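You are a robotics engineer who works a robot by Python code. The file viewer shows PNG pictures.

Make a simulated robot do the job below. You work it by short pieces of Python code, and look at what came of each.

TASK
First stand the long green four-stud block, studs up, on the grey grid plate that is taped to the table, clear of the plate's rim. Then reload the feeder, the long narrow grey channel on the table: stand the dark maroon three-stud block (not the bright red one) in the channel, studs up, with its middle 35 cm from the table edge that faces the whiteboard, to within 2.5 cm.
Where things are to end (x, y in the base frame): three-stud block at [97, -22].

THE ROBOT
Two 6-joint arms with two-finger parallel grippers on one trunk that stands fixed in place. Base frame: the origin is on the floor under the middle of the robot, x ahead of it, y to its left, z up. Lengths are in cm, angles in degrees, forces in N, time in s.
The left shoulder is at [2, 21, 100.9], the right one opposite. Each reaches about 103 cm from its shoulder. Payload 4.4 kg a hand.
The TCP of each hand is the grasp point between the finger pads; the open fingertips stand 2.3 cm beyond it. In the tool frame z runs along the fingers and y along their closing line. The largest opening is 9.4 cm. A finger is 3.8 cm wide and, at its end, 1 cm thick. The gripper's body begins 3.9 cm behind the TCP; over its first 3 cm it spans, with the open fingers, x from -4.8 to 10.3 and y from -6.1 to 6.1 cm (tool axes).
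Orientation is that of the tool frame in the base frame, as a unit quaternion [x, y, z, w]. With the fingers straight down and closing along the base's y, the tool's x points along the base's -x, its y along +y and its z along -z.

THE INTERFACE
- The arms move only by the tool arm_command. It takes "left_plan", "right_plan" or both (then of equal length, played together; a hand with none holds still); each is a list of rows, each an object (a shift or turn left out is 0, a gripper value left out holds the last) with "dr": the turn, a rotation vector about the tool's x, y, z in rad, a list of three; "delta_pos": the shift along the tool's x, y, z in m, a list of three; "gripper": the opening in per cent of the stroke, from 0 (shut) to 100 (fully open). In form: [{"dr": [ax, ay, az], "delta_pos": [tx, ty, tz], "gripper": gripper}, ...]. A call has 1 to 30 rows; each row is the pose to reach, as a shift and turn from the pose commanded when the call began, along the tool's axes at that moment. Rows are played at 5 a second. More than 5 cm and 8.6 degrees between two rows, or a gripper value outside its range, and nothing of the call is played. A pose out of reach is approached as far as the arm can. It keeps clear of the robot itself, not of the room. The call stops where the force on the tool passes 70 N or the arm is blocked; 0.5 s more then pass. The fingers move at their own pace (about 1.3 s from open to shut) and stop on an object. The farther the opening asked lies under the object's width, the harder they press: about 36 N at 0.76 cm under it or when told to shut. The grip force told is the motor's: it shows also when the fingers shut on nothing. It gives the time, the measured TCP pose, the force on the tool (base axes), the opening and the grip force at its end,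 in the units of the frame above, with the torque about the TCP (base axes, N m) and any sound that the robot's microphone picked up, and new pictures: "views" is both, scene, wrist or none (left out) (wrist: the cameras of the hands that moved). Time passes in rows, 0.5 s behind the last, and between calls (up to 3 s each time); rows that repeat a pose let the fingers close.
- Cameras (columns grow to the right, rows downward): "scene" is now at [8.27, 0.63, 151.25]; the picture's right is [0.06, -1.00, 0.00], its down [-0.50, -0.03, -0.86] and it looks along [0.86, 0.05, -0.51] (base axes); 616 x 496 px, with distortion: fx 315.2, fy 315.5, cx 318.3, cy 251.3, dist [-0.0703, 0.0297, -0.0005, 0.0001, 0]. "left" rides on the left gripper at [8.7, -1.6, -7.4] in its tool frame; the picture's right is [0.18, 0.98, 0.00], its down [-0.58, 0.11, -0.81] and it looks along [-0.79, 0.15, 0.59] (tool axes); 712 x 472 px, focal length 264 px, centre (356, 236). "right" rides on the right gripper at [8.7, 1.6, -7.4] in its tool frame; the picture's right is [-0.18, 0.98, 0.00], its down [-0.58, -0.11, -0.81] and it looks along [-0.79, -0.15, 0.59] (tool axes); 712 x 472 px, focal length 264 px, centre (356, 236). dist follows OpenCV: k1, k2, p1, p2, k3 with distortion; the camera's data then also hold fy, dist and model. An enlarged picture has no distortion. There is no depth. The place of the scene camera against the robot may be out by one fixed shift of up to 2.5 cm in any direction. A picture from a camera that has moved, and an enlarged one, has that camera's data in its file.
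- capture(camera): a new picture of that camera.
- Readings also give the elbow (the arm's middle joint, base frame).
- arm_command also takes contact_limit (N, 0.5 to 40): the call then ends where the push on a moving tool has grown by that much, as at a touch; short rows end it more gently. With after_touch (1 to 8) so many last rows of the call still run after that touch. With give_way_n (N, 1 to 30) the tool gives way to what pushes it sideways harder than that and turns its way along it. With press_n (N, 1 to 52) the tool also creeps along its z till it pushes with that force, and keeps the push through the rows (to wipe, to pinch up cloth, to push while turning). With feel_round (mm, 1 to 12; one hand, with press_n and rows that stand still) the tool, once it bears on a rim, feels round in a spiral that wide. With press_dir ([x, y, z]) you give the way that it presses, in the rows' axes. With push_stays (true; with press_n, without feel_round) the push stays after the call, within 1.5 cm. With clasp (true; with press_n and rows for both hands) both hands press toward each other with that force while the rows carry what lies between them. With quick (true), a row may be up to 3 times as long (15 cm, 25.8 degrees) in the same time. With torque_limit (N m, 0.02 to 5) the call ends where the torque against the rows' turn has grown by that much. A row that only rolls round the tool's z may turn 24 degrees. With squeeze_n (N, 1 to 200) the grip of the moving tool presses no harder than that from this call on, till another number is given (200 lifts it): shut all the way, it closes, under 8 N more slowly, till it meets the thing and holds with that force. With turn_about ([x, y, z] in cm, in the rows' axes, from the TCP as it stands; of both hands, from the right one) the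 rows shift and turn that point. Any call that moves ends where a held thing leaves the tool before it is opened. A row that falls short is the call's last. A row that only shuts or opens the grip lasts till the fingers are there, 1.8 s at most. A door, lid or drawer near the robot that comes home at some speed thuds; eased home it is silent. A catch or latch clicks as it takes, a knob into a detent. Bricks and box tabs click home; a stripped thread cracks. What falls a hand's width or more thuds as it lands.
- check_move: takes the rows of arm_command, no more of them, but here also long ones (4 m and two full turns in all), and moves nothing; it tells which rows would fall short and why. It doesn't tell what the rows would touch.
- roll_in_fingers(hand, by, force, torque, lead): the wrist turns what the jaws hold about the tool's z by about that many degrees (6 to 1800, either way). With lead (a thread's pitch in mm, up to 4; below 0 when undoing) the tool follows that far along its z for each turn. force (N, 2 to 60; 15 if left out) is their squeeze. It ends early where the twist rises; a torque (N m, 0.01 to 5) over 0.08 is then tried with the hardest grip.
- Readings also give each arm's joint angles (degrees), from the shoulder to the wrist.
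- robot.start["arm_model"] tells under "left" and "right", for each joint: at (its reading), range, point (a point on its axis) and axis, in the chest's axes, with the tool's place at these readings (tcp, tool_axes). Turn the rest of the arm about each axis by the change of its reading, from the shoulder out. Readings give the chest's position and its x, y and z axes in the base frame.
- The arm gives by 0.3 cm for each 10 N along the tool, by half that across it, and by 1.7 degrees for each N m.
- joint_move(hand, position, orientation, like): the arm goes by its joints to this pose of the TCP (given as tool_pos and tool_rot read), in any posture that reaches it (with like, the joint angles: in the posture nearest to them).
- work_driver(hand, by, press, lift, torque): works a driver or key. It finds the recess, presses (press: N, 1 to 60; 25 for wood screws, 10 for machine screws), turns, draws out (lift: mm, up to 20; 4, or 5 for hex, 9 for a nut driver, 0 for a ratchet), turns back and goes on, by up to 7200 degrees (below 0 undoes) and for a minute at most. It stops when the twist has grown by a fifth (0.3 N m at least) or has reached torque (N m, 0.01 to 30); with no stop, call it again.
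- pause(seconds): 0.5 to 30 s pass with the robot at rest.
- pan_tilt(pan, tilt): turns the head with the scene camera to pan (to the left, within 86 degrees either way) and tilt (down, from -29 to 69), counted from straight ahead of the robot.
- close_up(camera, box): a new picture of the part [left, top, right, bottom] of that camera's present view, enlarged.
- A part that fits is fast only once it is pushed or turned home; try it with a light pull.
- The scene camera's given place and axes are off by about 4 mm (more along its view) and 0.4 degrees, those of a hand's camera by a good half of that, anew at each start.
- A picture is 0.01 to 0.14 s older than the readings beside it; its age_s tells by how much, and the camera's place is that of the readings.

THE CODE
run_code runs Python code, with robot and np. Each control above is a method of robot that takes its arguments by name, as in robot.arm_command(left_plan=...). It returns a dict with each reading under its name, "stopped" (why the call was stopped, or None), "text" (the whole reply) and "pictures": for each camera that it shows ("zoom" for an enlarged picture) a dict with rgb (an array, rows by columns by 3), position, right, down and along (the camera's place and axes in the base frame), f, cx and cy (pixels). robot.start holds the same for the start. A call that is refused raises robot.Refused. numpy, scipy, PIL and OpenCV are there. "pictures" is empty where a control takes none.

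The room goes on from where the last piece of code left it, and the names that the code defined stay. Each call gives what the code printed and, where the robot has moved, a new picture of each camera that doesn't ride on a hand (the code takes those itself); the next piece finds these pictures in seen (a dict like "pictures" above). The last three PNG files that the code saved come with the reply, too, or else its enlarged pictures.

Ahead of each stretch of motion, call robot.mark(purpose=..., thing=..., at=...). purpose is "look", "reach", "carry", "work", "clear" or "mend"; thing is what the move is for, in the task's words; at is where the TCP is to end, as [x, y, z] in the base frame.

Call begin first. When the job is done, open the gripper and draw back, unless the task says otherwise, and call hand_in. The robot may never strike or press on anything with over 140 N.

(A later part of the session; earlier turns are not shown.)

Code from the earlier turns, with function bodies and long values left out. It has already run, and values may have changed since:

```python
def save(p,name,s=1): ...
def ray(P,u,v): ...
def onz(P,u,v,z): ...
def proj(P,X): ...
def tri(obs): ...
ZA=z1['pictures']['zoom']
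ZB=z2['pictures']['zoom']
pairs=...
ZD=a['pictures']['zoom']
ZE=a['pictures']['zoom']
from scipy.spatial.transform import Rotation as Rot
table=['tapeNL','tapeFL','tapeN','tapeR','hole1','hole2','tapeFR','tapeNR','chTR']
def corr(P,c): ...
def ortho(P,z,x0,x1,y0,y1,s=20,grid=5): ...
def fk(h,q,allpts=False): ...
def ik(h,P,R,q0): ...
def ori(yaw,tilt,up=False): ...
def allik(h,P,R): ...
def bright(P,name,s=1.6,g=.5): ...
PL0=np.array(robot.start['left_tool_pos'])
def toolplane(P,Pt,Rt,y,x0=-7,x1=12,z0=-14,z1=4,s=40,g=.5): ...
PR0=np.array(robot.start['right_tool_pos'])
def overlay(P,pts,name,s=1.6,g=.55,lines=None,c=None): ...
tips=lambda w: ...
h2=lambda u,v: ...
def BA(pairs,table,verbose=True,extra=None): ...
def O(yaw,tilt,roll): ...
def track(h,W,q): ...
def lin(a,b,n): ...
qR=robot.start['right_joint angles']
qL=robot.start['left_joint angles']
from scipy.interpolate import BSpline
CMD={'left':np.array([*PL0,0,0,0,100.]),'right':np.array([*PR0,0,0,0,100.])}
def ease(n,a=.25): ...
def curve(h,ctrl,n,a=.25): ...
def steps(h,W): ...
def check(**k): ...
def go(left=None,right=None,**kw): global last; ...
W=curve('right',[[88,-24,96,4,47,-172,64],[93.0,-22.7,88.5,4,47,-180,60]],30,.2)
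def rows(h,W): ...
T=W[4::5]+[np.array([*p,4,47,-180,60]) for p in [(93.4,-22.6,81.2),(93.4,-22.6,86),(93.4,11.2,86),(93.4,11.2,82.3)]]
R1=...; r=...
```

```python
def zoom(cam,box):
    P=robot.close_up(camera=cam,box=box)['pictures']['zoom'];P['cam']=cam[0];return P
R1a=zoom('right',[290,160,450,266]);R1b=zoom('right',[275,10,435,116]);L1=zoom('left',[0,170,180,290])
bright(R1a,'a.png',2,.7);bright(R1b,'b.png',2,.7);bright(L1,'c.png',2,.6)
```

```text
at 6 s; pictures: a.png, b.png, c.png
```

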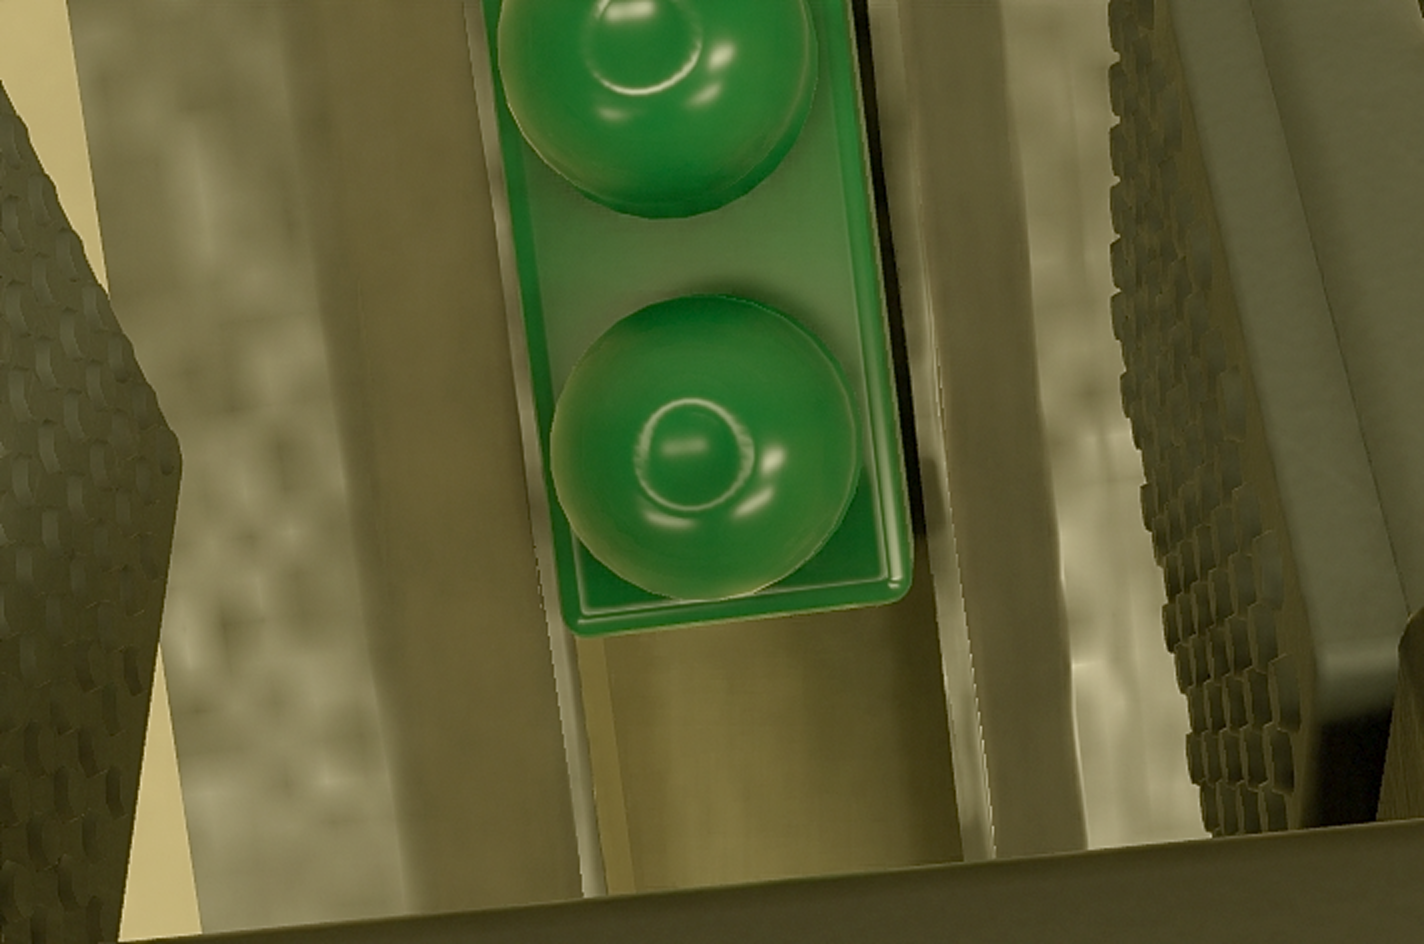

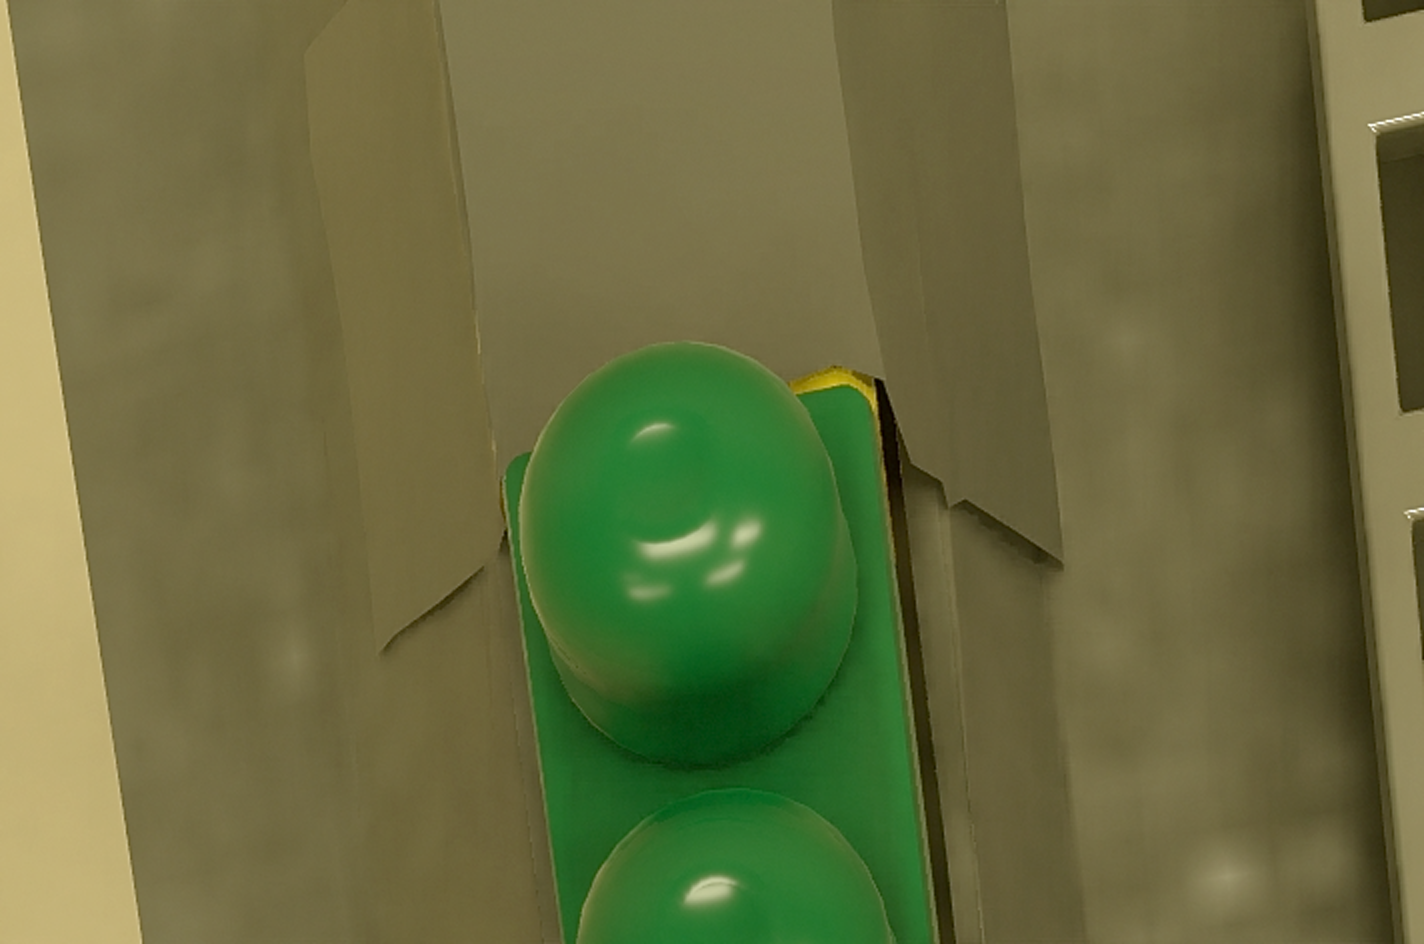

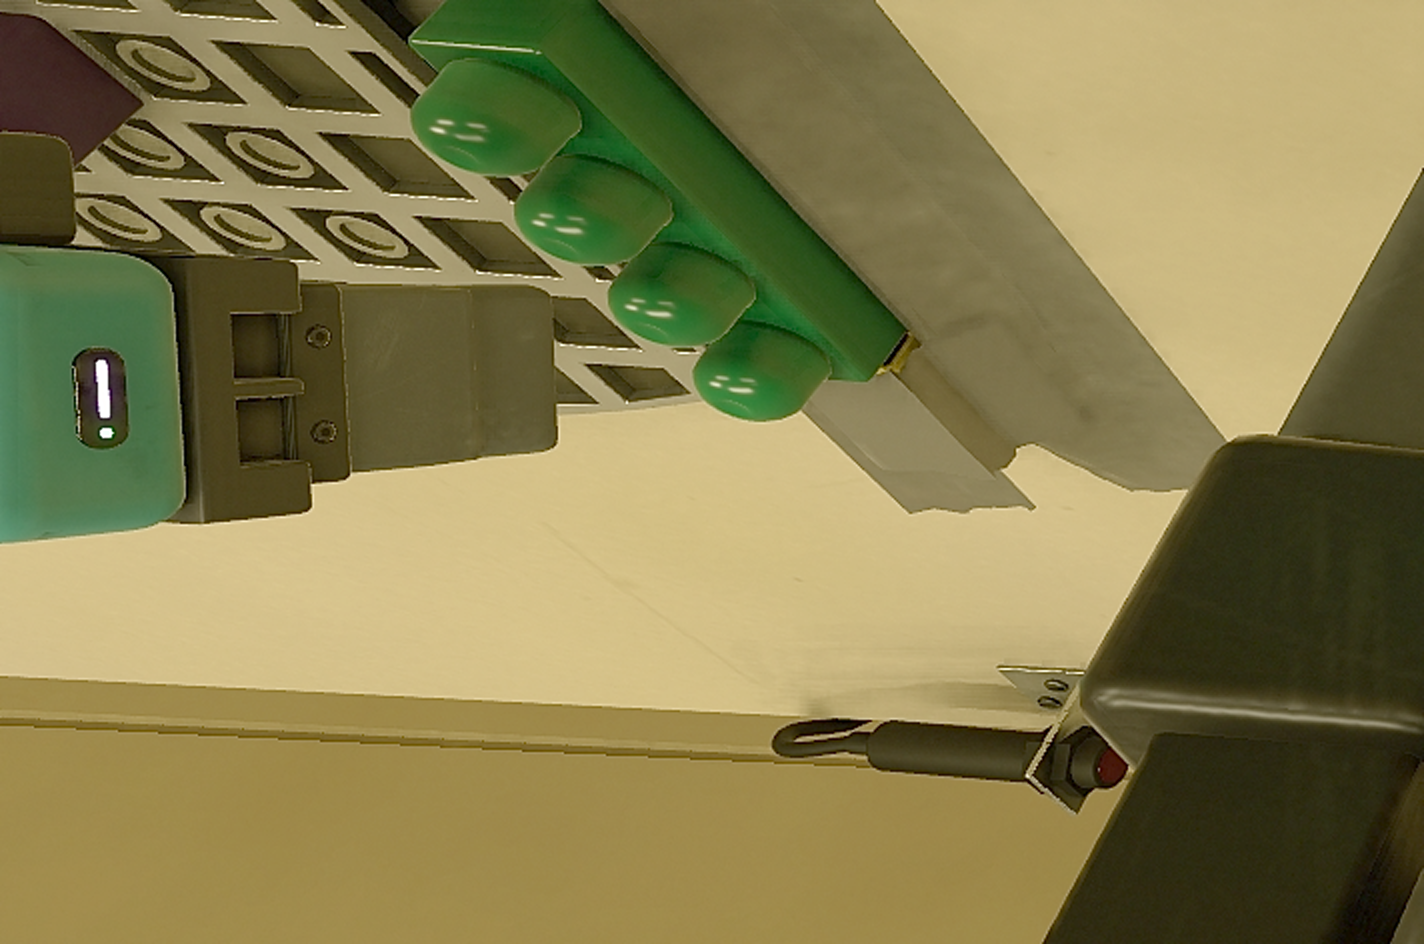

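```python
pairs['gTL'].append((R1a,*h2(570,634))); pairs['gTR'].append((R1a,*h2(910,596)))
pairs['gTL']=[o for o in pairs['gTL'] if o[0] is not ZB]
pairs['gFL']=[(R1b,*h2(507,458)),(L1,*h2(871,380)),(ZE,220,151)]
pairs['tapeNR'].append((R1,*h2(305,620)))
pairs['ringA']=[(R1,*h2(1043,390)),(ZB,300,242.5),(L1,*h2(164,64))]
pairs['ringD']=[(R1,*h2(1028,138)),(ZE,552,225),(L1,*h2(366,236))]
pairs['ringP']=[(R1,*h2(92,402)),(ZA,418.5,279.5)]
pairs['ringQ']=[(R1,*h2(45,208)),(ZA,422,190.5)]
C,ZT,PT=BA(pairs,table,['tapeN','blue','g','ring'])
zt=PT['gTL'][2]
ca=corr(R1a,C);cb=corr(R1b,C)
print('left side',onz(ca,*h2(562,615),zt-.1),onz(cb,*h2(503,480),zt-.1))
print('right side',onz(ca,*h2(912,570),zt-.1),onz(cb,*h2(872,410),zt-.1))
print('near',onz(ca,*h2(740,621),zt-.1),'far',onz(cb,*h2(825,388),zt-.1))
for z in (77.7,78.0): print('walls',z,onz(ca,*h2(608,890),z),onz(ca,*h2(962,855),z),onz(cb,*h2(952,935),z),onz(cb,*h2(903,500),z))
print('wall foot',onz(ca,*h2(635,890),ZT))
cL1=corr(L1,C);Pt=np.array(last['right_tool_pos']);Rt=Rot.from_quat(last['right_tool_rot']).as_matrix()
def ontool(Q,u,v,y):
    o,d=ray(Q,u,v);o=Rt.T@(o-Pt);d=Rt.T@d;return o+d*(y-o[1])/d[1]
for y in (-3,-1.5,0,1.5): print('box',ontool(cL1,*h2(72,135),y),ontool(cL1,*h2(75,243),y))
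print('rail',[ontool(cL1,*h2(u,v),-4.5) for u,v in [(297,262),(311,512),(190,258)]])
print('tip',[ontool(cL1,*h2(u,v),-3.6) for u,v in [(552,288),(557,450)]])
```

```text
cost 136.6452904324509 n 222 zt 76.02636399948024 0.14035862867096804 g [ 1.86  4.79  2.29  2.6   2.17  3.96 -4.81] dt [ 0.    0.02  0.03  0.01  0.07 -0.02]
s [ 0.18 -0.68 -1.82] [-0.22  0.2  -0.34]
l [-0.43 -0.1   0.18] [-0.13  0.15  0.08]
r [ 0.04  0.25 -0.19] [-0.09  0.14 -0.14]
tapeNL [86.27 32.75 76.03] [0.13 0.1  0.15] [[-0.1, -0.3], [-0.0, -0.1]]
tapeN [82.94 26.74 76.02] [0.12 0.09 0.15] [[-0.4, 0.1], [-0.1, 0.1]]
blueBL [92.15 24.93 77.29] [0.36 0.09 0.35] [[0.0, -0.1], [0.0, -0.0]]
blueBR [92.65 18.76 77.29] [0.3  0.09 0.3 ] [[0.0, -0.1], [0.0, -0.1]]
blueTL [92.64 25.06 80.65] [0.37 0.09 0.33] [[-0.2, 2.2], [-0.1, 0.5]]
blueTR [93.02 18.75 80.74] [0.31 0.08 0.28] [[-0.1, 1.2], [-0.1, 0.4]]
gTL [ 91.39 -21.3   79.81] [0.07 0.06 0.14] [[0.3, -0.6], [0.4, 0.3], [1.1, -0.5], [1.9, -0.7]]
gTR [ 91.6  -24.18  79.78] [0.07 0.07 0.14] [[0.6, 0.6], [-0.3, 0.2], [0.3, 1.4], [-2.3, -1.2]]
tapeNR [83.31  1.6  75.99] [0.09 0.06 0.14] [[0.4, -0.8], [-0.0, 0.2], [-0.7, -0.3], [0.2, 0.9]]
gFL [103.87 -20.32  79.72] [0.1  0.06 0.16] [[1.1, 1.3], [0.3, 0.6], [0.1, -1.3]]
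ringA [ 96.2  -35.21  75.44] [0.25 0.34 0.74] [[-0.4, -32.2], [-3.6, -4.5], [-0.7, -30.0]]
ringD [102.93 -33.81  77.27] [0.13 0.09 0.2 ] [[0.5, 0.6], [0.6, 0.8], [0.5, 0.9]]
ringP [95.54 10.94 77.09] [0.11 0.12 0.15] [[-0.1, -0.1], [0.2, 0.6]]
ringQ [105.16  11.73  76.99] [0.12 0.14 0.16] [[-0.1, -0.1], [0.3, 1.2]]
left side [ 91.54 -21.18  79.71] [103.74 -20.26  79.71]
right side [ 91.8  -24.24  79.71] [103.91 -23.31  79.71]
near [ 91.42 -22.74  79.71] far [104.12 -22.94  79.71]
walls 77.7 [ 88.65 -21.19  77.7 ] [ 88.9  -24.61  77.7 ] [100.45 -23.73  77.7 ] [104.17 -23.46  77.7 ]
walls 78.0 [ 88.71 -21.23  78.  ] [ 88.96 -24.61  78.  ] [100.36 -23.74  78.  ] [104.03 -23.47  78.  ]
wall foot [ 88.29 -21.25  76.03]
box [-4.74 -3.   -6.09] [-2.68 -3.   -6.16]
box [-4.71 -1.5  -4.71] [-2.58 -1.5  -4.78]
box [-4.68  0.   -3.33] [-2.49 -0.   -3.4 ]
box [-4.65  1.5  -1.94] [-2.39  1.5  -2.02]
rail [array([-2.44, -4.5 , -3.8 ]), array([ 2.72, -4.5 , -3.8 ]), array([-2.51, -4.5 , -5.69])]
tip [array([-1.81, -3.6 ,  2.49]), array([ 2.01, -3.6 ,  2.44])]
at 6 s; pictures: none, as the robot has not moved
```

```python
pairs.pop('ringA')
W=curve('right',[[93.4,-22.6,85,4.25,47,-180,56],[93.45,-22.6,81.3,4.25,47,-180,50]],7,.35)
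W.append(np.r_[W[-1][:6],0])
robot.mark(purpose='reach',thing='long green four-stud block',at=[93.45,-22.6,81.3])
r=go(right=W,views='wrist'); R2=r['pictures']['right']; save(R2,'a.png',1.5)
L2=zoom('left',[0,130,180,250]);bright(L2,'c.png',2,.6)
```

```text
right pos err [-0.05 -0.14  0.11] rot err [-0.01 -0.33  0.12]
t: 9.0
left_tool_pos: [56.42, 27.87, 111.51]
left_tool_rot: [0.0, 1.0, 0.0, 0.0]
left_contact_force: [-0.3, -0.2, 0.5]
left_torque: [0.02, 0.01, -0.03]
left_gripper_width: 9.37
left_grip_force: 0.1
left_joint angles: [-10.2, 19.0, 0.0, 102.9, -22.1, 63.6, 21.1]
left_elbow: [20.78, 32.7, 142.07]
right_tool_pos: [93.4, -22.74, 81.41]
right_tool_rot: [0.915, 0.035, 0.401, -0.015]
right_contact_force: [0.0, 0.1, -0.4]
right_torque: [0.03, -0.02, -0.02]
right_gripper_width: 3.06
right_grip_force: 36.3
right_joint angles: [6.4, 69.1, 0.0, 65.7, -121.6, 6.7, -80.3]
right_elbow: [47.05, -30.11, 110.97]
right joints allow a turn about the tool's z of: [250.0, -90.0]
chest position: [-0.1, 0.03, 100.85]
chest axes: [[1.0, 0.0, 0.0], [0.0, 1.0, 0.0], [0.0, 0.0, 1.0]]
head pan, tilt: [3.2, 30.4]
at 9 s; pictures: scene, a.png, c.png
```

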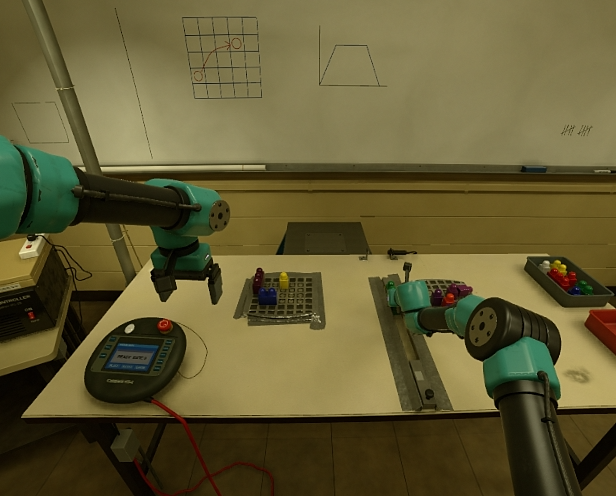

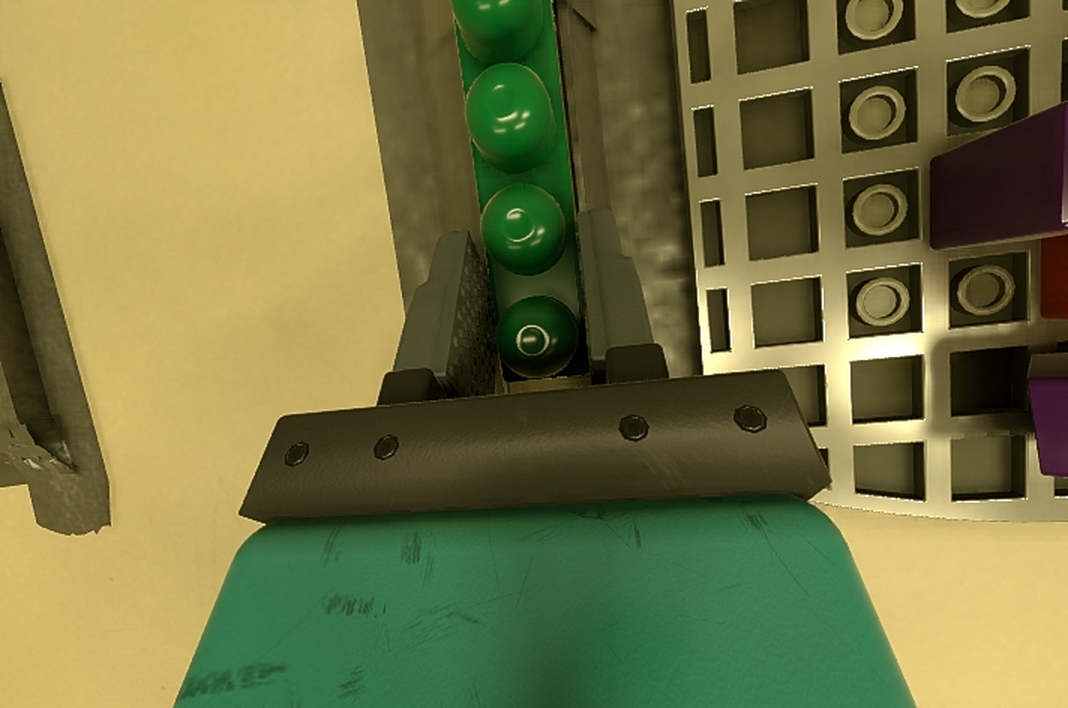

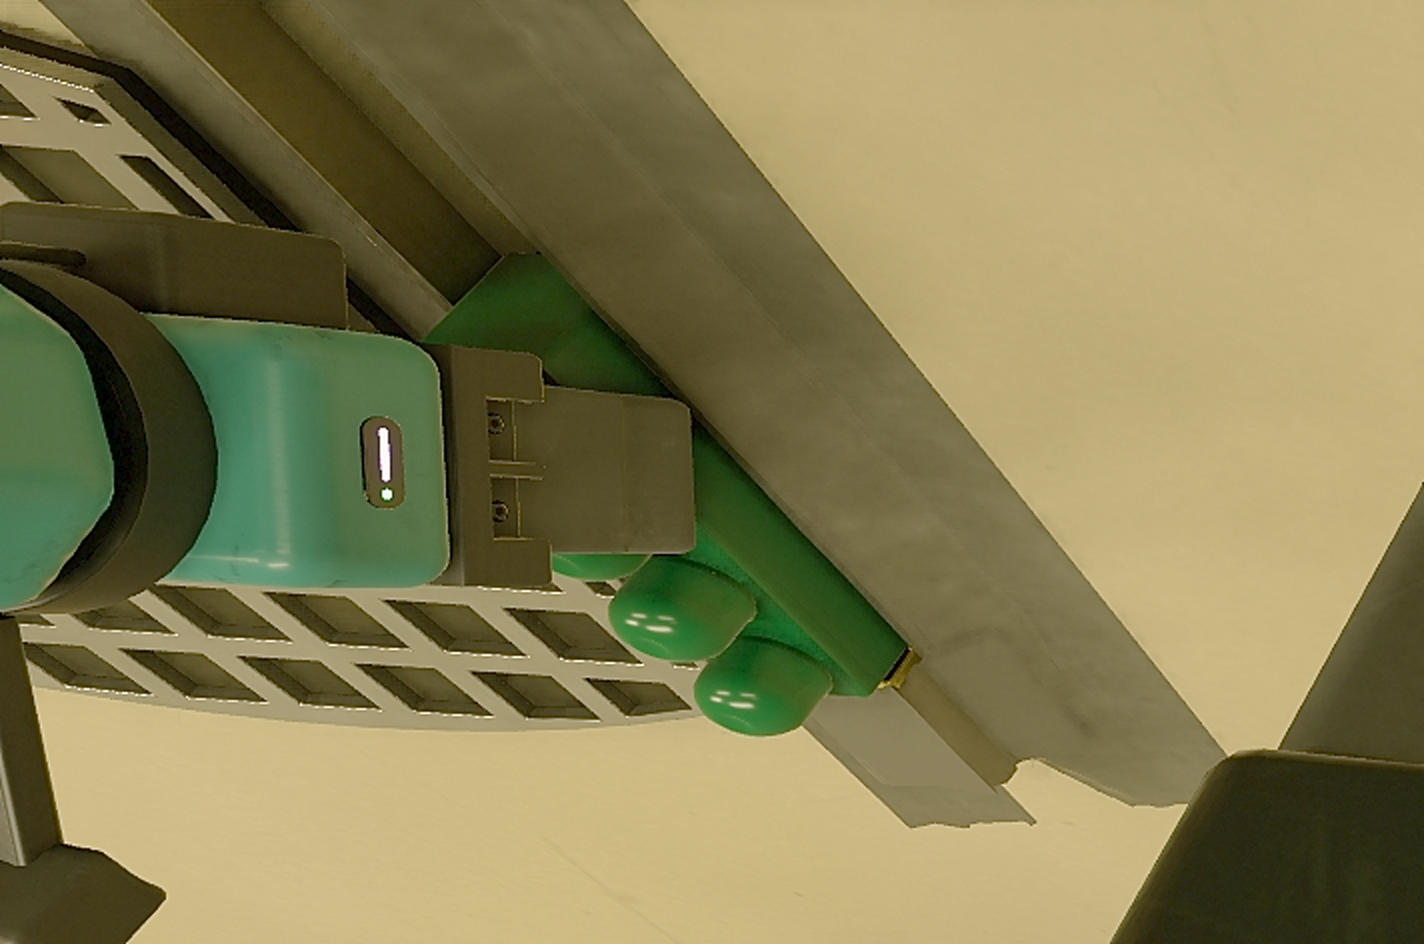

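```python
o=[4.25,47,-180,0]
W=curve('right',[[93.4,-22.6,84,*o],[93.3,-22.6,87.5,*o],[93,-8,88,*o],[93.4,10.85,87.5,*o],[93.4,10.85,84.0,*o]],20,.35)
print(np.array(W)[:,:3])
r=check(right=W+[np.array([93.4,10.85,82.3,*o])])
if 'every row is in reach' in r['text']:
    robot.mark(purpose='carry',thing='long green four-stud block',at=[93.4,10.85,82.7])
    r=go(right=W,views='wrist'); R3=r['pictures']['right']; save(R3,'a.png',2)
    L3=zoom('left',[160,130,370,270]);bright(L3,'c.png',2,.6)
```

```text
[[ 93.45 -22.6   81.52]
 [ 93.43 -22.6   82.18]
 [ 93.41 -22.6   83.28]
 [ 93.37 -22.6   84.83]
 [ 93.31 -22.04  86.6 ]
 [ 93.25 -19.75  87.35]
 [ 93.18 -16.91  87.67]
 [ 93.12 -13.82  87.79]
 [ 93.09 -10.73  87.85]
 [ 93.09  -7.65  87.87]
 [ 93.11  -4.56  87.86]
 [ 93.15  -1.47  87.82]
 [ 93.2    1.62  87.74]
 [ 93.26   4.48  87.56]
 [ 93.32   6.87  87.18]
 [ 93.36   8.76  86.58]
 [ 93.38  10.06  85.76]
 [ 93.4   10.69  84.86]
 [ 93.4   10.84  84.22]
 [ 93.4   10.85  84.  ]]
right steps (np.float64(3.087901162732579), np.float64(2.6591446206737903e-14))
every row is in reach
right pos err [ 0.    0.01 -0.08] rot err [-0.12 -0.34  0.07]
t: 13.5
left_tool_pos: [56.42, 27.87, 111.51]
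left_tool_rot: [0.0, 1.0, 0.0, 0.0]
left_contact_force: [0.1, -0.5, -0.6]
left_torque: [0.0, -0.01, 0.0]
left_gripper_width: 9.37
left_grip_force: 0.1
left_joint angles: [-10.2, 19.0, 0.0, 102.9, -22.1, 63.6, 21.1]
left_elbow: [20.78, 32.7, 142.07]
right_tool_pos: [93.4, 10.86, 83.92]
right_tool_rot: [0.915, 0.035, 0.401, -0.014]
right_contact_force: [0.0, 0.7, -0.1]
right_torque: [-0.01, 0.02, -0.02]
right_gripper_width: 3.06
right_grip_force: 36.5
right_joint angles: [-20.9, 86.9, 0.0, 40.1, -70.3, 27.2, -114.5]
right_elbow: [45.72, -4.45, 105.2]
right joints allow a turn about the tool's z of: [290.0, -60.0]
chest position: [-0.1, 0.03, 100.85]
chest axes: [[1.0, 0.0, 0.0], [0.0, 1.0, 0.0], [0.0, 0.0, 1.0]]
head pan, tilt: [3.2, 30.4]
at 13 s; pictures: scene, a.png, c.png
```

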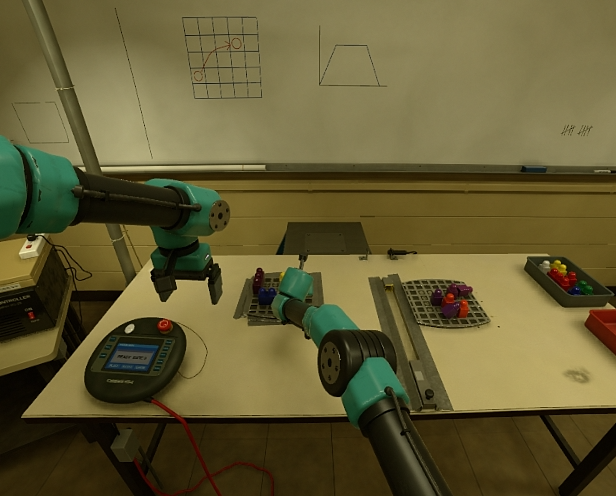

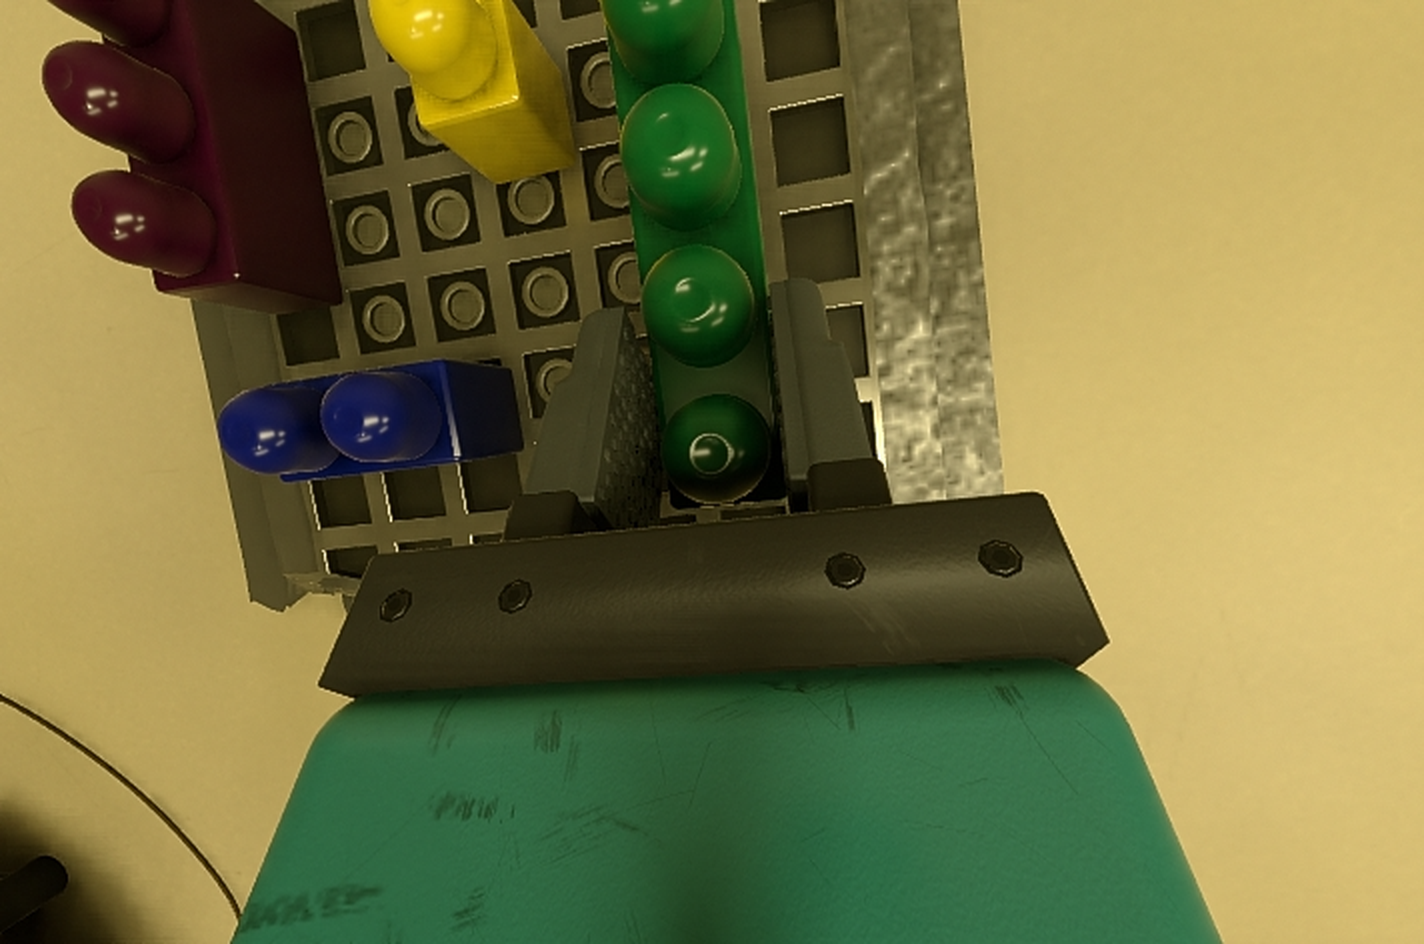

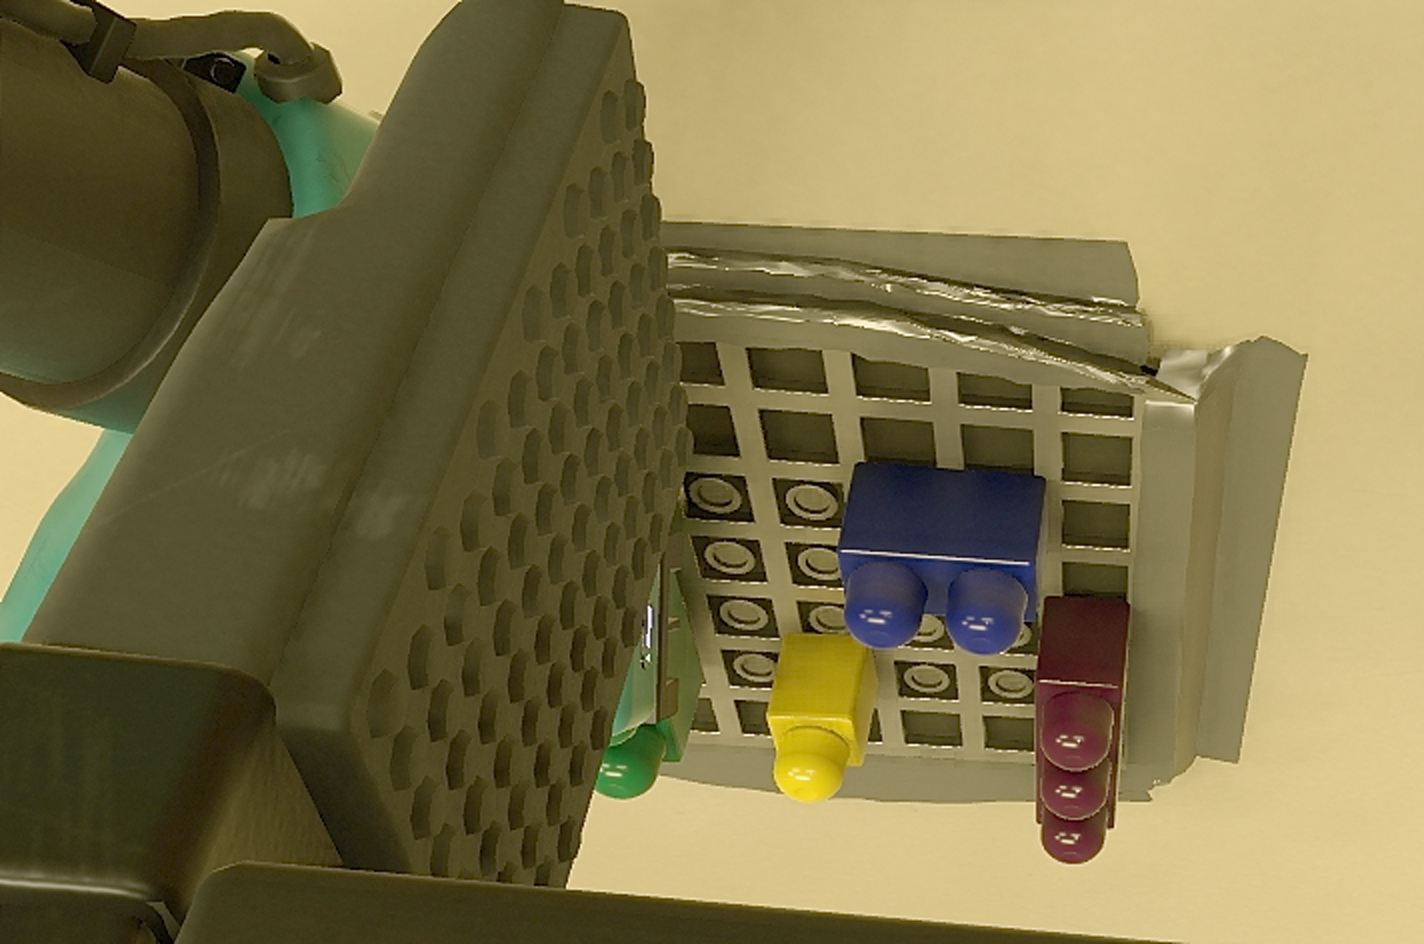

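```python
R3a=zoom('right',[10,60,290,246]);bright(R3a,'b.png',2,.55)
W=[np.array([93.4,10.85,z,*o]) for z in (83.6,83.25,83.0,82.85,82.72,82.6,82.48,82.36,82.24)]
r=go(right=W,contact_limit=3,views='wrist');save(r['pictures']['right'],'a.png',1.5)
```

```text
right pos err [-0.06  0.06  0.28] rot err [-0.01 -0.33  0.12]
t: 15.6
left_tool_pos: [56.42, 27.88, 111.51]
left_tool_rot: [0.0, 1.0, 0.0, 0.0]
left_contact_force: [0.8, 0.1, -0.5]
left_torque: [0.03, 0.0, -0.01]
left_gripper_width: 9.37
left_grip_force: 0.0
left_joint angles: [-10.2, 19.0, 0.0, 102.9, -22.1, 63.6, 21.1]
left_elbow: [20.78, 32.7, 142.07]
right_tool_pos: [93.34, 10.91, 82.52]
right_tool_rot: [0.915, 0.035, 0.401, -0.015]
right_contact_force: [-0.1, 0.7, -0.1]
right_torque: [0.04, -0.03, -0.03]
right_gripper_width: 3.06
right_grip_force: 35.9
right_joint angles: [-20.5, 87.9, 0.0, 39.8, -71.7, 26.7, -113.2]
right_elbow: [45.8, -4.58, 104.51]
right joints allow a turn about the tool's z of: [280.0, -60.0]
chest position: [-0.1, 0.03, 100.85]
chest axes: [[1.0, 0.0, 0.0], [0.0, 1.0, 0.0], [0.0, 0.0, 1.0]]
head pan, tilt: [3.2, 30.4]
stopped in row 8 (right hand): the force on the tool changed by as much as was asked; the commanded pose now lies on the row's line, as far along as the tool got
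at 16 s; pictures: scene, b.png, a.png
```

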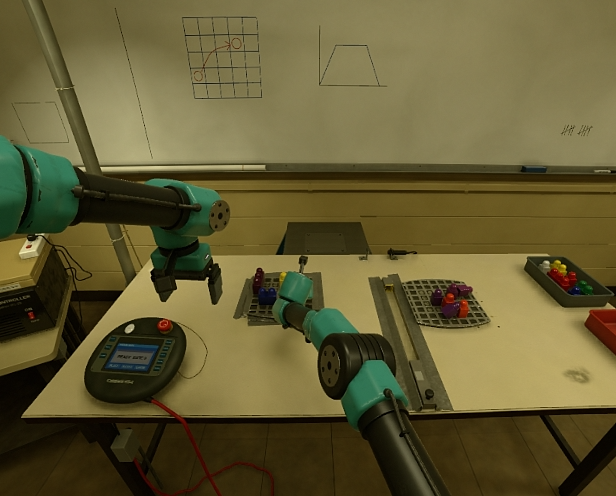

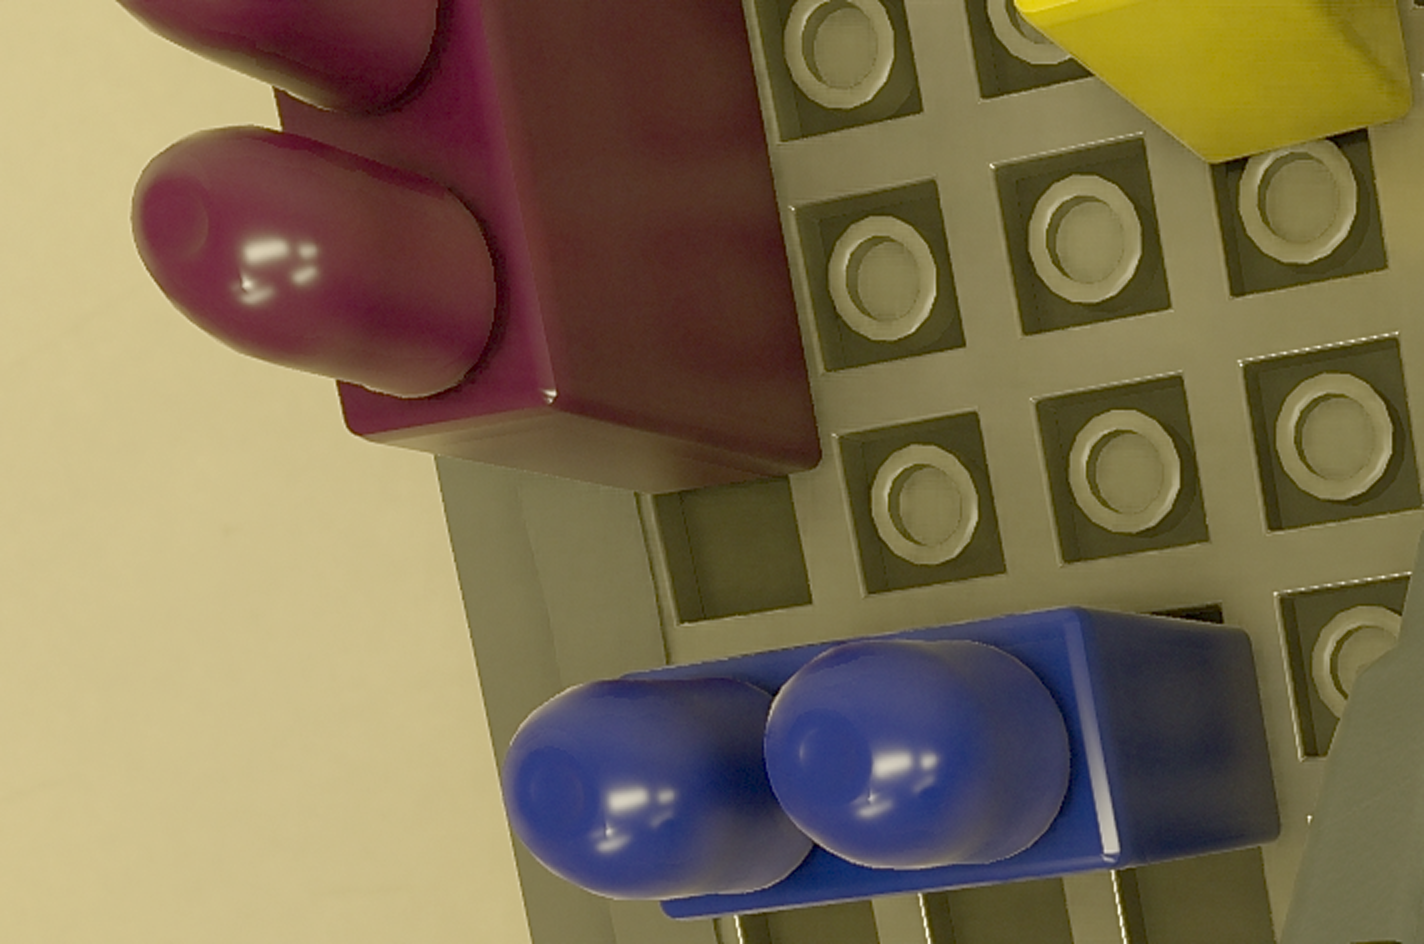

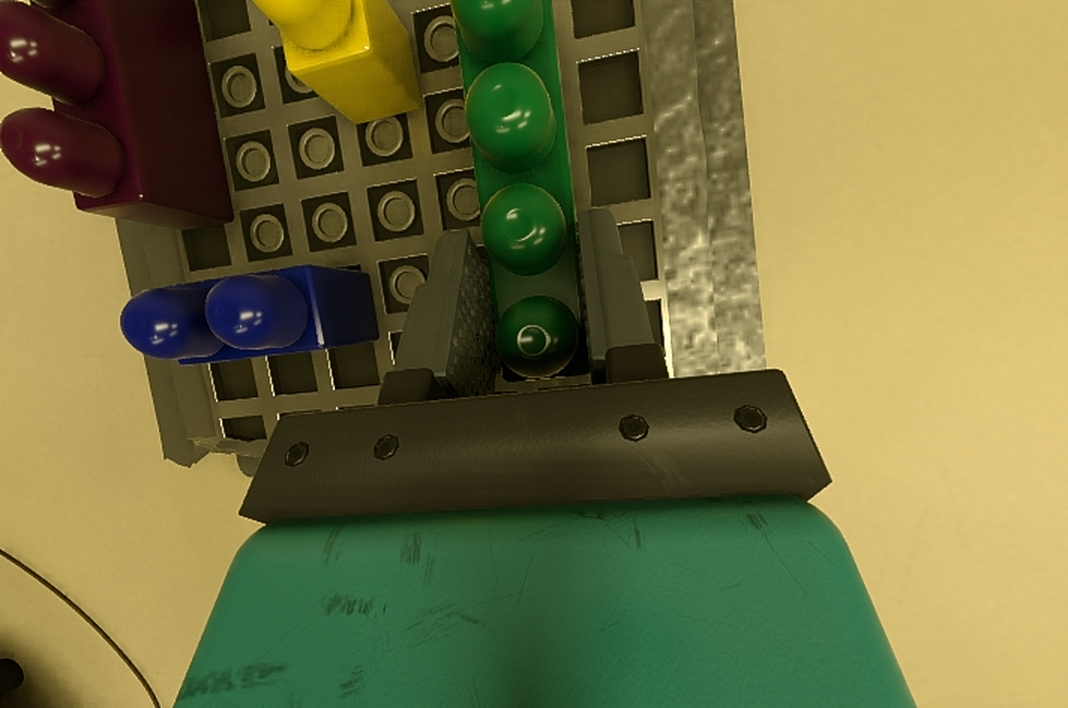

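```python
pairs['mTR']=[(R3a,*h2(551,398)),(L3,*h2(1038,682)),(ZD,225,254)]
pairs['mTL']=[(R3a,*h2(350,433)),(L3,*h2(1124,683)),(ZD,146,254)]
pairs['blueBR'].append((R3a,*h2(1280,837)))
pairs['blueTR']=[(R3a,*h2(1112,859)),(L3,*h2(840,551)),(ZD,368,352)]
pairs['blueTL']=[(R3a,*h2(666,917)),(L3,*h2(1036,564)),(ZD,197,353)]
C,ZT,PT=BA(pairs,table,['blue','m','gT'])
c3=corr(R3a,C);cR3=corr(R3,C);cL3=corr(L3,C);cZD=corr(ZD,C)
zp=ZT+1.11
print('maroon foot right',onz(c3,*h2(821,462),zp),onz(c3,*h2(743,2),zp),onz(cR3,*h2(298,35),zp))
print('maroon foot near',onz(c3,*h2(660,493),zp),onz(c3,*h2(805,471),zp))
print('maroon left top',onz(c3,*h2(343,415),80.8),onz(c3,*h2(275,92),80.8),onz(cL3,*h2(1114,826),80.8))
for z in (83,83.3,83.6): print('stud tops',z,onz(c3,*h2(176,213),z),onz(c3,*h2(548,790),z),onz(c3,*h2(835,757),z))
```

```text
cost 59.762226779580104 n 234 zt 76.03318884810633 0.1415037665647902 g [ 1.87  4.8   2.3   2.61  2.18  3.97 -4.81] dt [-0.01  0.02  0.04  0.01  0.07 -0.04]
s [ 0.09 -0.8  -1.81] [-0.17  0.13 -0.33]
l [-0.43 -0.11  0.13] [-0.17  0.19  0.07]
r [ 0.04  0.21 -0.2 ] [-0.13  0.13 -0.12]
blueBL [92.14 24.97 77.34] [0.35 0.09 0.35] [[0.0, -0.1], [0.0, -0.0]]
blueBR [92.62 18.79 77.34] [0.08 0.07 0.15] [[0.0, -0.0], [-0.2, -0.3], [-0.5, -0.2]]
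blueTL [92.16 24.98 81.1 ] [0.08 0.09 0.14] [[-0.7, -0.5], [-0.6, -0.3], [-1.2, 1.8]]
blueTR [92.66 18.88 81.15] [0.08 0.07 0.14] [[1.2, 0.2], [-0.0, 0.3], [-7.1, -0.2]]
gTL [ 91.42 -21.28  79.81] [0.07 0.05 0.14] [[0.2, -0.8], [0.4, 0.3], [0.8, -0.6], [1.2, -1.2]]
gTR [ 91.64 -24.17  79.79] [0.08 0.07 0.14] [[0.5, 0.5], [-0.5, 0.1], [-0.0, 1.3], [-3.0, -1.9]]
mTR [98.38 25.43 81.16] [0.09 0.09 0.14] [[0.1, -0.1], [-0.3, -0.2], [-5.3, -1.4]]
mTL [98.22 28.42 81.04] [0.09 0.1  0.14] [[0.4, 0.2], [-0.1, 1.4], [-2.7, 0.5]]
maroon foot right [98.4  25.53 77.14] [104.79  25.85  77.14] [107.68  26.    77.14]
maroon foot near [98.15 28.28 77.14] [98.29 25.81 77.14]
maroon left top [98.52 28.81 80.8 ] [102.32  29.01  80.8 ] [107.8   28.93  80.8 ]
stud tops 83 [100.    27.55  83.  ] [93.77 24.13 83.  ] [93.97 20.66 83.  ]
stud tops 83.3 [99.85 27.12 83.3 ] [93.77 23.77 83.3 ] [93.97 20.39 83.3 ]
stud tops 83.6 [99.7  26.69 83.6 ] [93.77 23.42 83.6 ] [93.96 20.12 83.6 ]
at 16 s; pictures: none, as the robot has not moved
```

```python
cL2=corr(L2,C);Pt=np.array([93.4,-22.74,81.41]);Rt=Rot.from_quat([0.915,0.035,0.401,-0.015]).as_matrix()
for w in (2,2.5,3,3.5): print(w,'front',ontool(cL2,*h2(345,245),-w),'rear near',ontool(cL2,*h2(155,215),-w),'rear far',ontool(cL2,*h2(0,204),w))
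def reach(h,q,y,z,yaw,th,roll,x0=84):
    x=x0
    q,e=ik(h,np.array([x,y,z]),O(yaw,th,roll),q)
    while True:
        q2,e=ik(h,np.array([x+.25,y,z]),O(yaw,th,roll),q)
        if e>.02: return x,q.round(),fk(h,q,True)[2][4].round(),fk(h,q,True)[2][5].round()
        x+=.25;q=q2
keys=[[*PL0,0,0,0],[98,26.9,89,3,48,180],[99.3,27,82.8,3,48,180],[98.5,27,91,3,48,180],[86,10,91,3,48,180],[86,-23,86,4.3,48,180],[87,-23,81.7,4.3,48,180]]
q=qL
for a,b in zip(keys,keys[1:]):
    oo=track('left',lin(a,b,15),q); q=oo[-1][0]; pts=fk('left',q,True)[2]
    print('  ',b[:3],q.round(),round(max(e for _,e in oo),2),'minJ6',min(x[0][5] for x in oo).round(),'elbow',pts[3].round(),'j5',pts[4].round(),'wr',pts[5].round())
for yaw in (4.3,-5,-15):
    for th in (48,55,62,68): print(yaw,th,reach('left',q,-22.7,81.3,yaw,th,180))
```

```text
2 front [-4.6  -2.   -4.97] rear near [-4.63 -2.   -8.5 ] rear far [-4.69  2.   -7.42]
2.5 front [-4.57 -2.5  -5.48] rear near [-4.59 -2.5  -8.98] rear far [-4.72  2.5  -6.97]
3 front [-4.53 -3.   -5.99] rear near [-4.55 -3.   -9.45] rear far [-4.76  3.   -6.53]
3.5 front [-4.49 -3.5  -6.5 ] rear near [-4.52 -3.5  -9.92] rear far [-4.8   3.5  -6.08]
   [98, 26.9, 89] [   1.   72.    0.   47.  -55.   18. -141.] 0.0 minJ6 18.0 elbow [ 48.  25. 111.] j5 [ 60.  25. 109.] wr [ 85.  26. 101.]
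   [99.3, 27, 82.8] [   1.   81.    0.   33.  -45.   21. -152.] 0.0 minJ6 18.0 elbow [ 49.  23. 103.] j5 [ 61.  23. 102.] wr [86. 26. 95.]
   [98.5, 27, 91] [  -0.   72.    0.   42.  -46.   22. -149.] 0.0 minJ6 20.0 elbow [ 48.  24. 111.] j5 [ 60.  24. 110.] wr [ 85.  26. 103.]
   [86, 10, 91] [  -6.   57.    0.   86. -121.   24.  -66.] 0.0 minJ6 16.0 elbow [ 43.  24. 123.] j5 [ 54.  21. 117.] wr [ 73.   9. 103.]
   [86, -23, 86] [-31.  87.   0.  44. -78.  40. -93.] 0.0 minJ6 25.0 elbow [ 42.  -3. 107.] j5 [ 52. -10. 105.] wr [ 73. -24.  98.]
   [87, -23, 81.7] [-30.  95.   0.  34. -75.  40. -98.] 0.0 minJ6 40.0 elbow [ 42.  -4. 101.] j5 [ 52. -11. 100.] wr [ 74. -24.  94.]
4.3 48 (87.5, array([ -30.,   97.,    0.,   28.,  -72.,   40., -102.]), array([ 52., -11.,  98.]), array([ 74., -24.,  93.]))
4.3 55 (88.75, array([-29.,  99.,   0.,  27., -83.,  38., -94.]), array([ 52., -10.,  96.]), array([ 74., -24.,  91.]))
4.3 62 (89.5, array([-27., 100.,   0.,  28., -98.,  37., -82.]), array([53., -9., 95.]), array([ 74., -24.,  90.]))
4.3 68 (90.0, array([ -26.,  102.,    0.,   25., -108.,   38.,  -75.]), array([53., -9., 93.]), array([ 74., -24.,  88.]))
-5 48 (88.75, array([ -29.,   97.,    0.,   27.,  -67.,   33., -114.]), array([ 53., -10.,  98.]), array([ 76., -22.,  93.]))
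-5 55 (90.0, array([-27.,  97.,   0.,  30., -84.,  29., -99.]), array([54., -8., 97.]), array([ 76., -21.,  91.]))
-5 62 (91.0, array([ -25.,   99.,    0.,   28., -100.,   27.,  -85.]), array([54., -7., 95.]), array([ 75., -21.,  90.]))
-5 68 (91.5, array([ -24.,  101.,    0.,   25., -114.,   27.,  -74.]), array([54., -6., 93.]), array([ 75., -21.,  88.]))
-15 48 (89.5, array([ -28.,   97.,    0.,   26.,  -56.,   27., -132.]), array([53., -9., 98.]), array([ 77., -19.,  93.]))
-15 55 (91.0, array([ -26.,   98.,    0.,   27.,  -75.,   21., -115.]), array([54., -7., 97.]), array([ 77., -19.,  91.]))
-15 62 (92.0, array([ -23.,   99.,    0.,   28., -102.,   17.,  -90.]), array([55., -5., 95.]), array([ 77., -19.,  90.]))
-15 68 (92.5, array([ -21.,  101.,    0.,   24., -121.,   16.,  -73.]), array([55., -4., 93.]), array([ 77., -18.,  88.]))
at 16 s; pictures: none, as the robot has not moved
```

```python
CMD['right'][:3]=[93.4,10.85,82.55]
sv=CMD['right'].copy(); CMD['right'][6]=54
WR=curve('right',[[92.2,10.75,86.5,4.25,47,-180,54],[90,10.6,91,4.25,46,-180,54],[80,-20,97,4,28,-160,54],[66,-52,99,4,15,-125,54]],24,.25)
CMD['right']=sv
WR=[np.r_[sv[:6],54]]+WR; WR+= [WR[-1]]*(30-len(WR))
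WL=[CMD['left'].copy()]+curve('left',[[93,26.9,96,3,48,172,64],[98.8,26.97,88.5,3,48,180,58]],29,.18)
r=check(left=WL,right=WR)
print(np.array(WR)[:9,:3])
print([q.round().tolist() for q,e in track('right',WR,last['right_joint angles'])][::3])
print([q.round().tolist() for q,e in track('left',WL,qL)][::3])
T=WL[4::5]+[np.array([*p,180,50]) for p in [(99.3,27,82.8,3,48),(99,27,90,3,48),(86.5,-23.1,87,4.3,48),(86.5,-23.1,81.4,4.3,48),(81.5,-23,81.5,-8,56),(90,-22.2,81.3,-8,56)]]
r=check(left=T,right=WR[4::5]+[WR[-1]]*6)
```

```text
left steps (np.float64(2.3429046639180435), np.float64(7.769597765354908))
right steps (np.float64(4.19900332129383), np.float64(4.341247568324468))
every row is in reach
[[93.4  10.85 82.55]
 [93.3  10.84 82.88]
 [92.98 10.82 83.89]
 [92.42 10.77 85.54]
 [91.53 10.7  87.82]
 [90.16  9.41 90.08]
 [88.75  6.1  91.42]
 [87.36  2.28 92.48]
 [86.02 -1.6  93.37]]
[[-21.0, 88.0, 0.0, 39.0, -70.0, 27.0, -115.0], [-21.0, 83.0, 0.0, 47.0, -75.0, 27.0, -108.0], [-20.0, 69.0, 0.0, 67.0, -80.0, 26.0, -100.0], [-15.0, 57.0, 0.0, 82.0, -71.0, 24.0, -103.0], [-9.0, 47.0, 0.0, 89.0, -55.0, 24.0, -113.0], [-2.0, 40.0, 0.0, 92.0, -39.0, 28.0, -124.0], [7.0, 35.0, 0.0, 92.0, -27.0, 34.0, -132.0], [14.0, 33.0, 0.0, 89.0, -21.0, 40.0, -135.0], [16.0, 32.0, 0.0, 87.0, -20.0, 42.0, -135.0], [16.0, 32.0, 0.0, 87.0, -20.0, 42.0, -135.0]]
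[[-10.0, 19.0, 0.0, 103.0, -22.0, 64.0, 21.0], [-10.0, 20.0, 0.0, 102.0, -23.0, 61.0, 15.0], [-9.0, 24.0, 0.0, 100.0, -26.0, 55.0, -3.0], [-8.0, 28.0, 0.0, 97.0, -30.0, 47.0, -23.0], [-6.0, 33.0, 0.0, 93.0, -34.0, 40.0, -43.0], [-5.0, 38.0, 0.0, 89.0, -40.0, 33.0, -61.0], [-3.0, 44.0, 0.0, 84.0, -48.0, 27.0, -78.0], [-1.0, 51.0, 0.0, 77.0, -57.0, 21.0, -94.0], [0.0, 60.0, 0.0, 66.0, -64.0, 18.0, -112.0], [0.0, 70.0, 0.0, 49.0, -55.0, 19.0, -138.0]]
left steps (np.float64(51.72291561774143), np.float64(38.74801988264357))
right steps (np.float64(20.98648489311798), np.float64(21.032050871187938))
every row is in reach
at 16 s; pictures: scene
```

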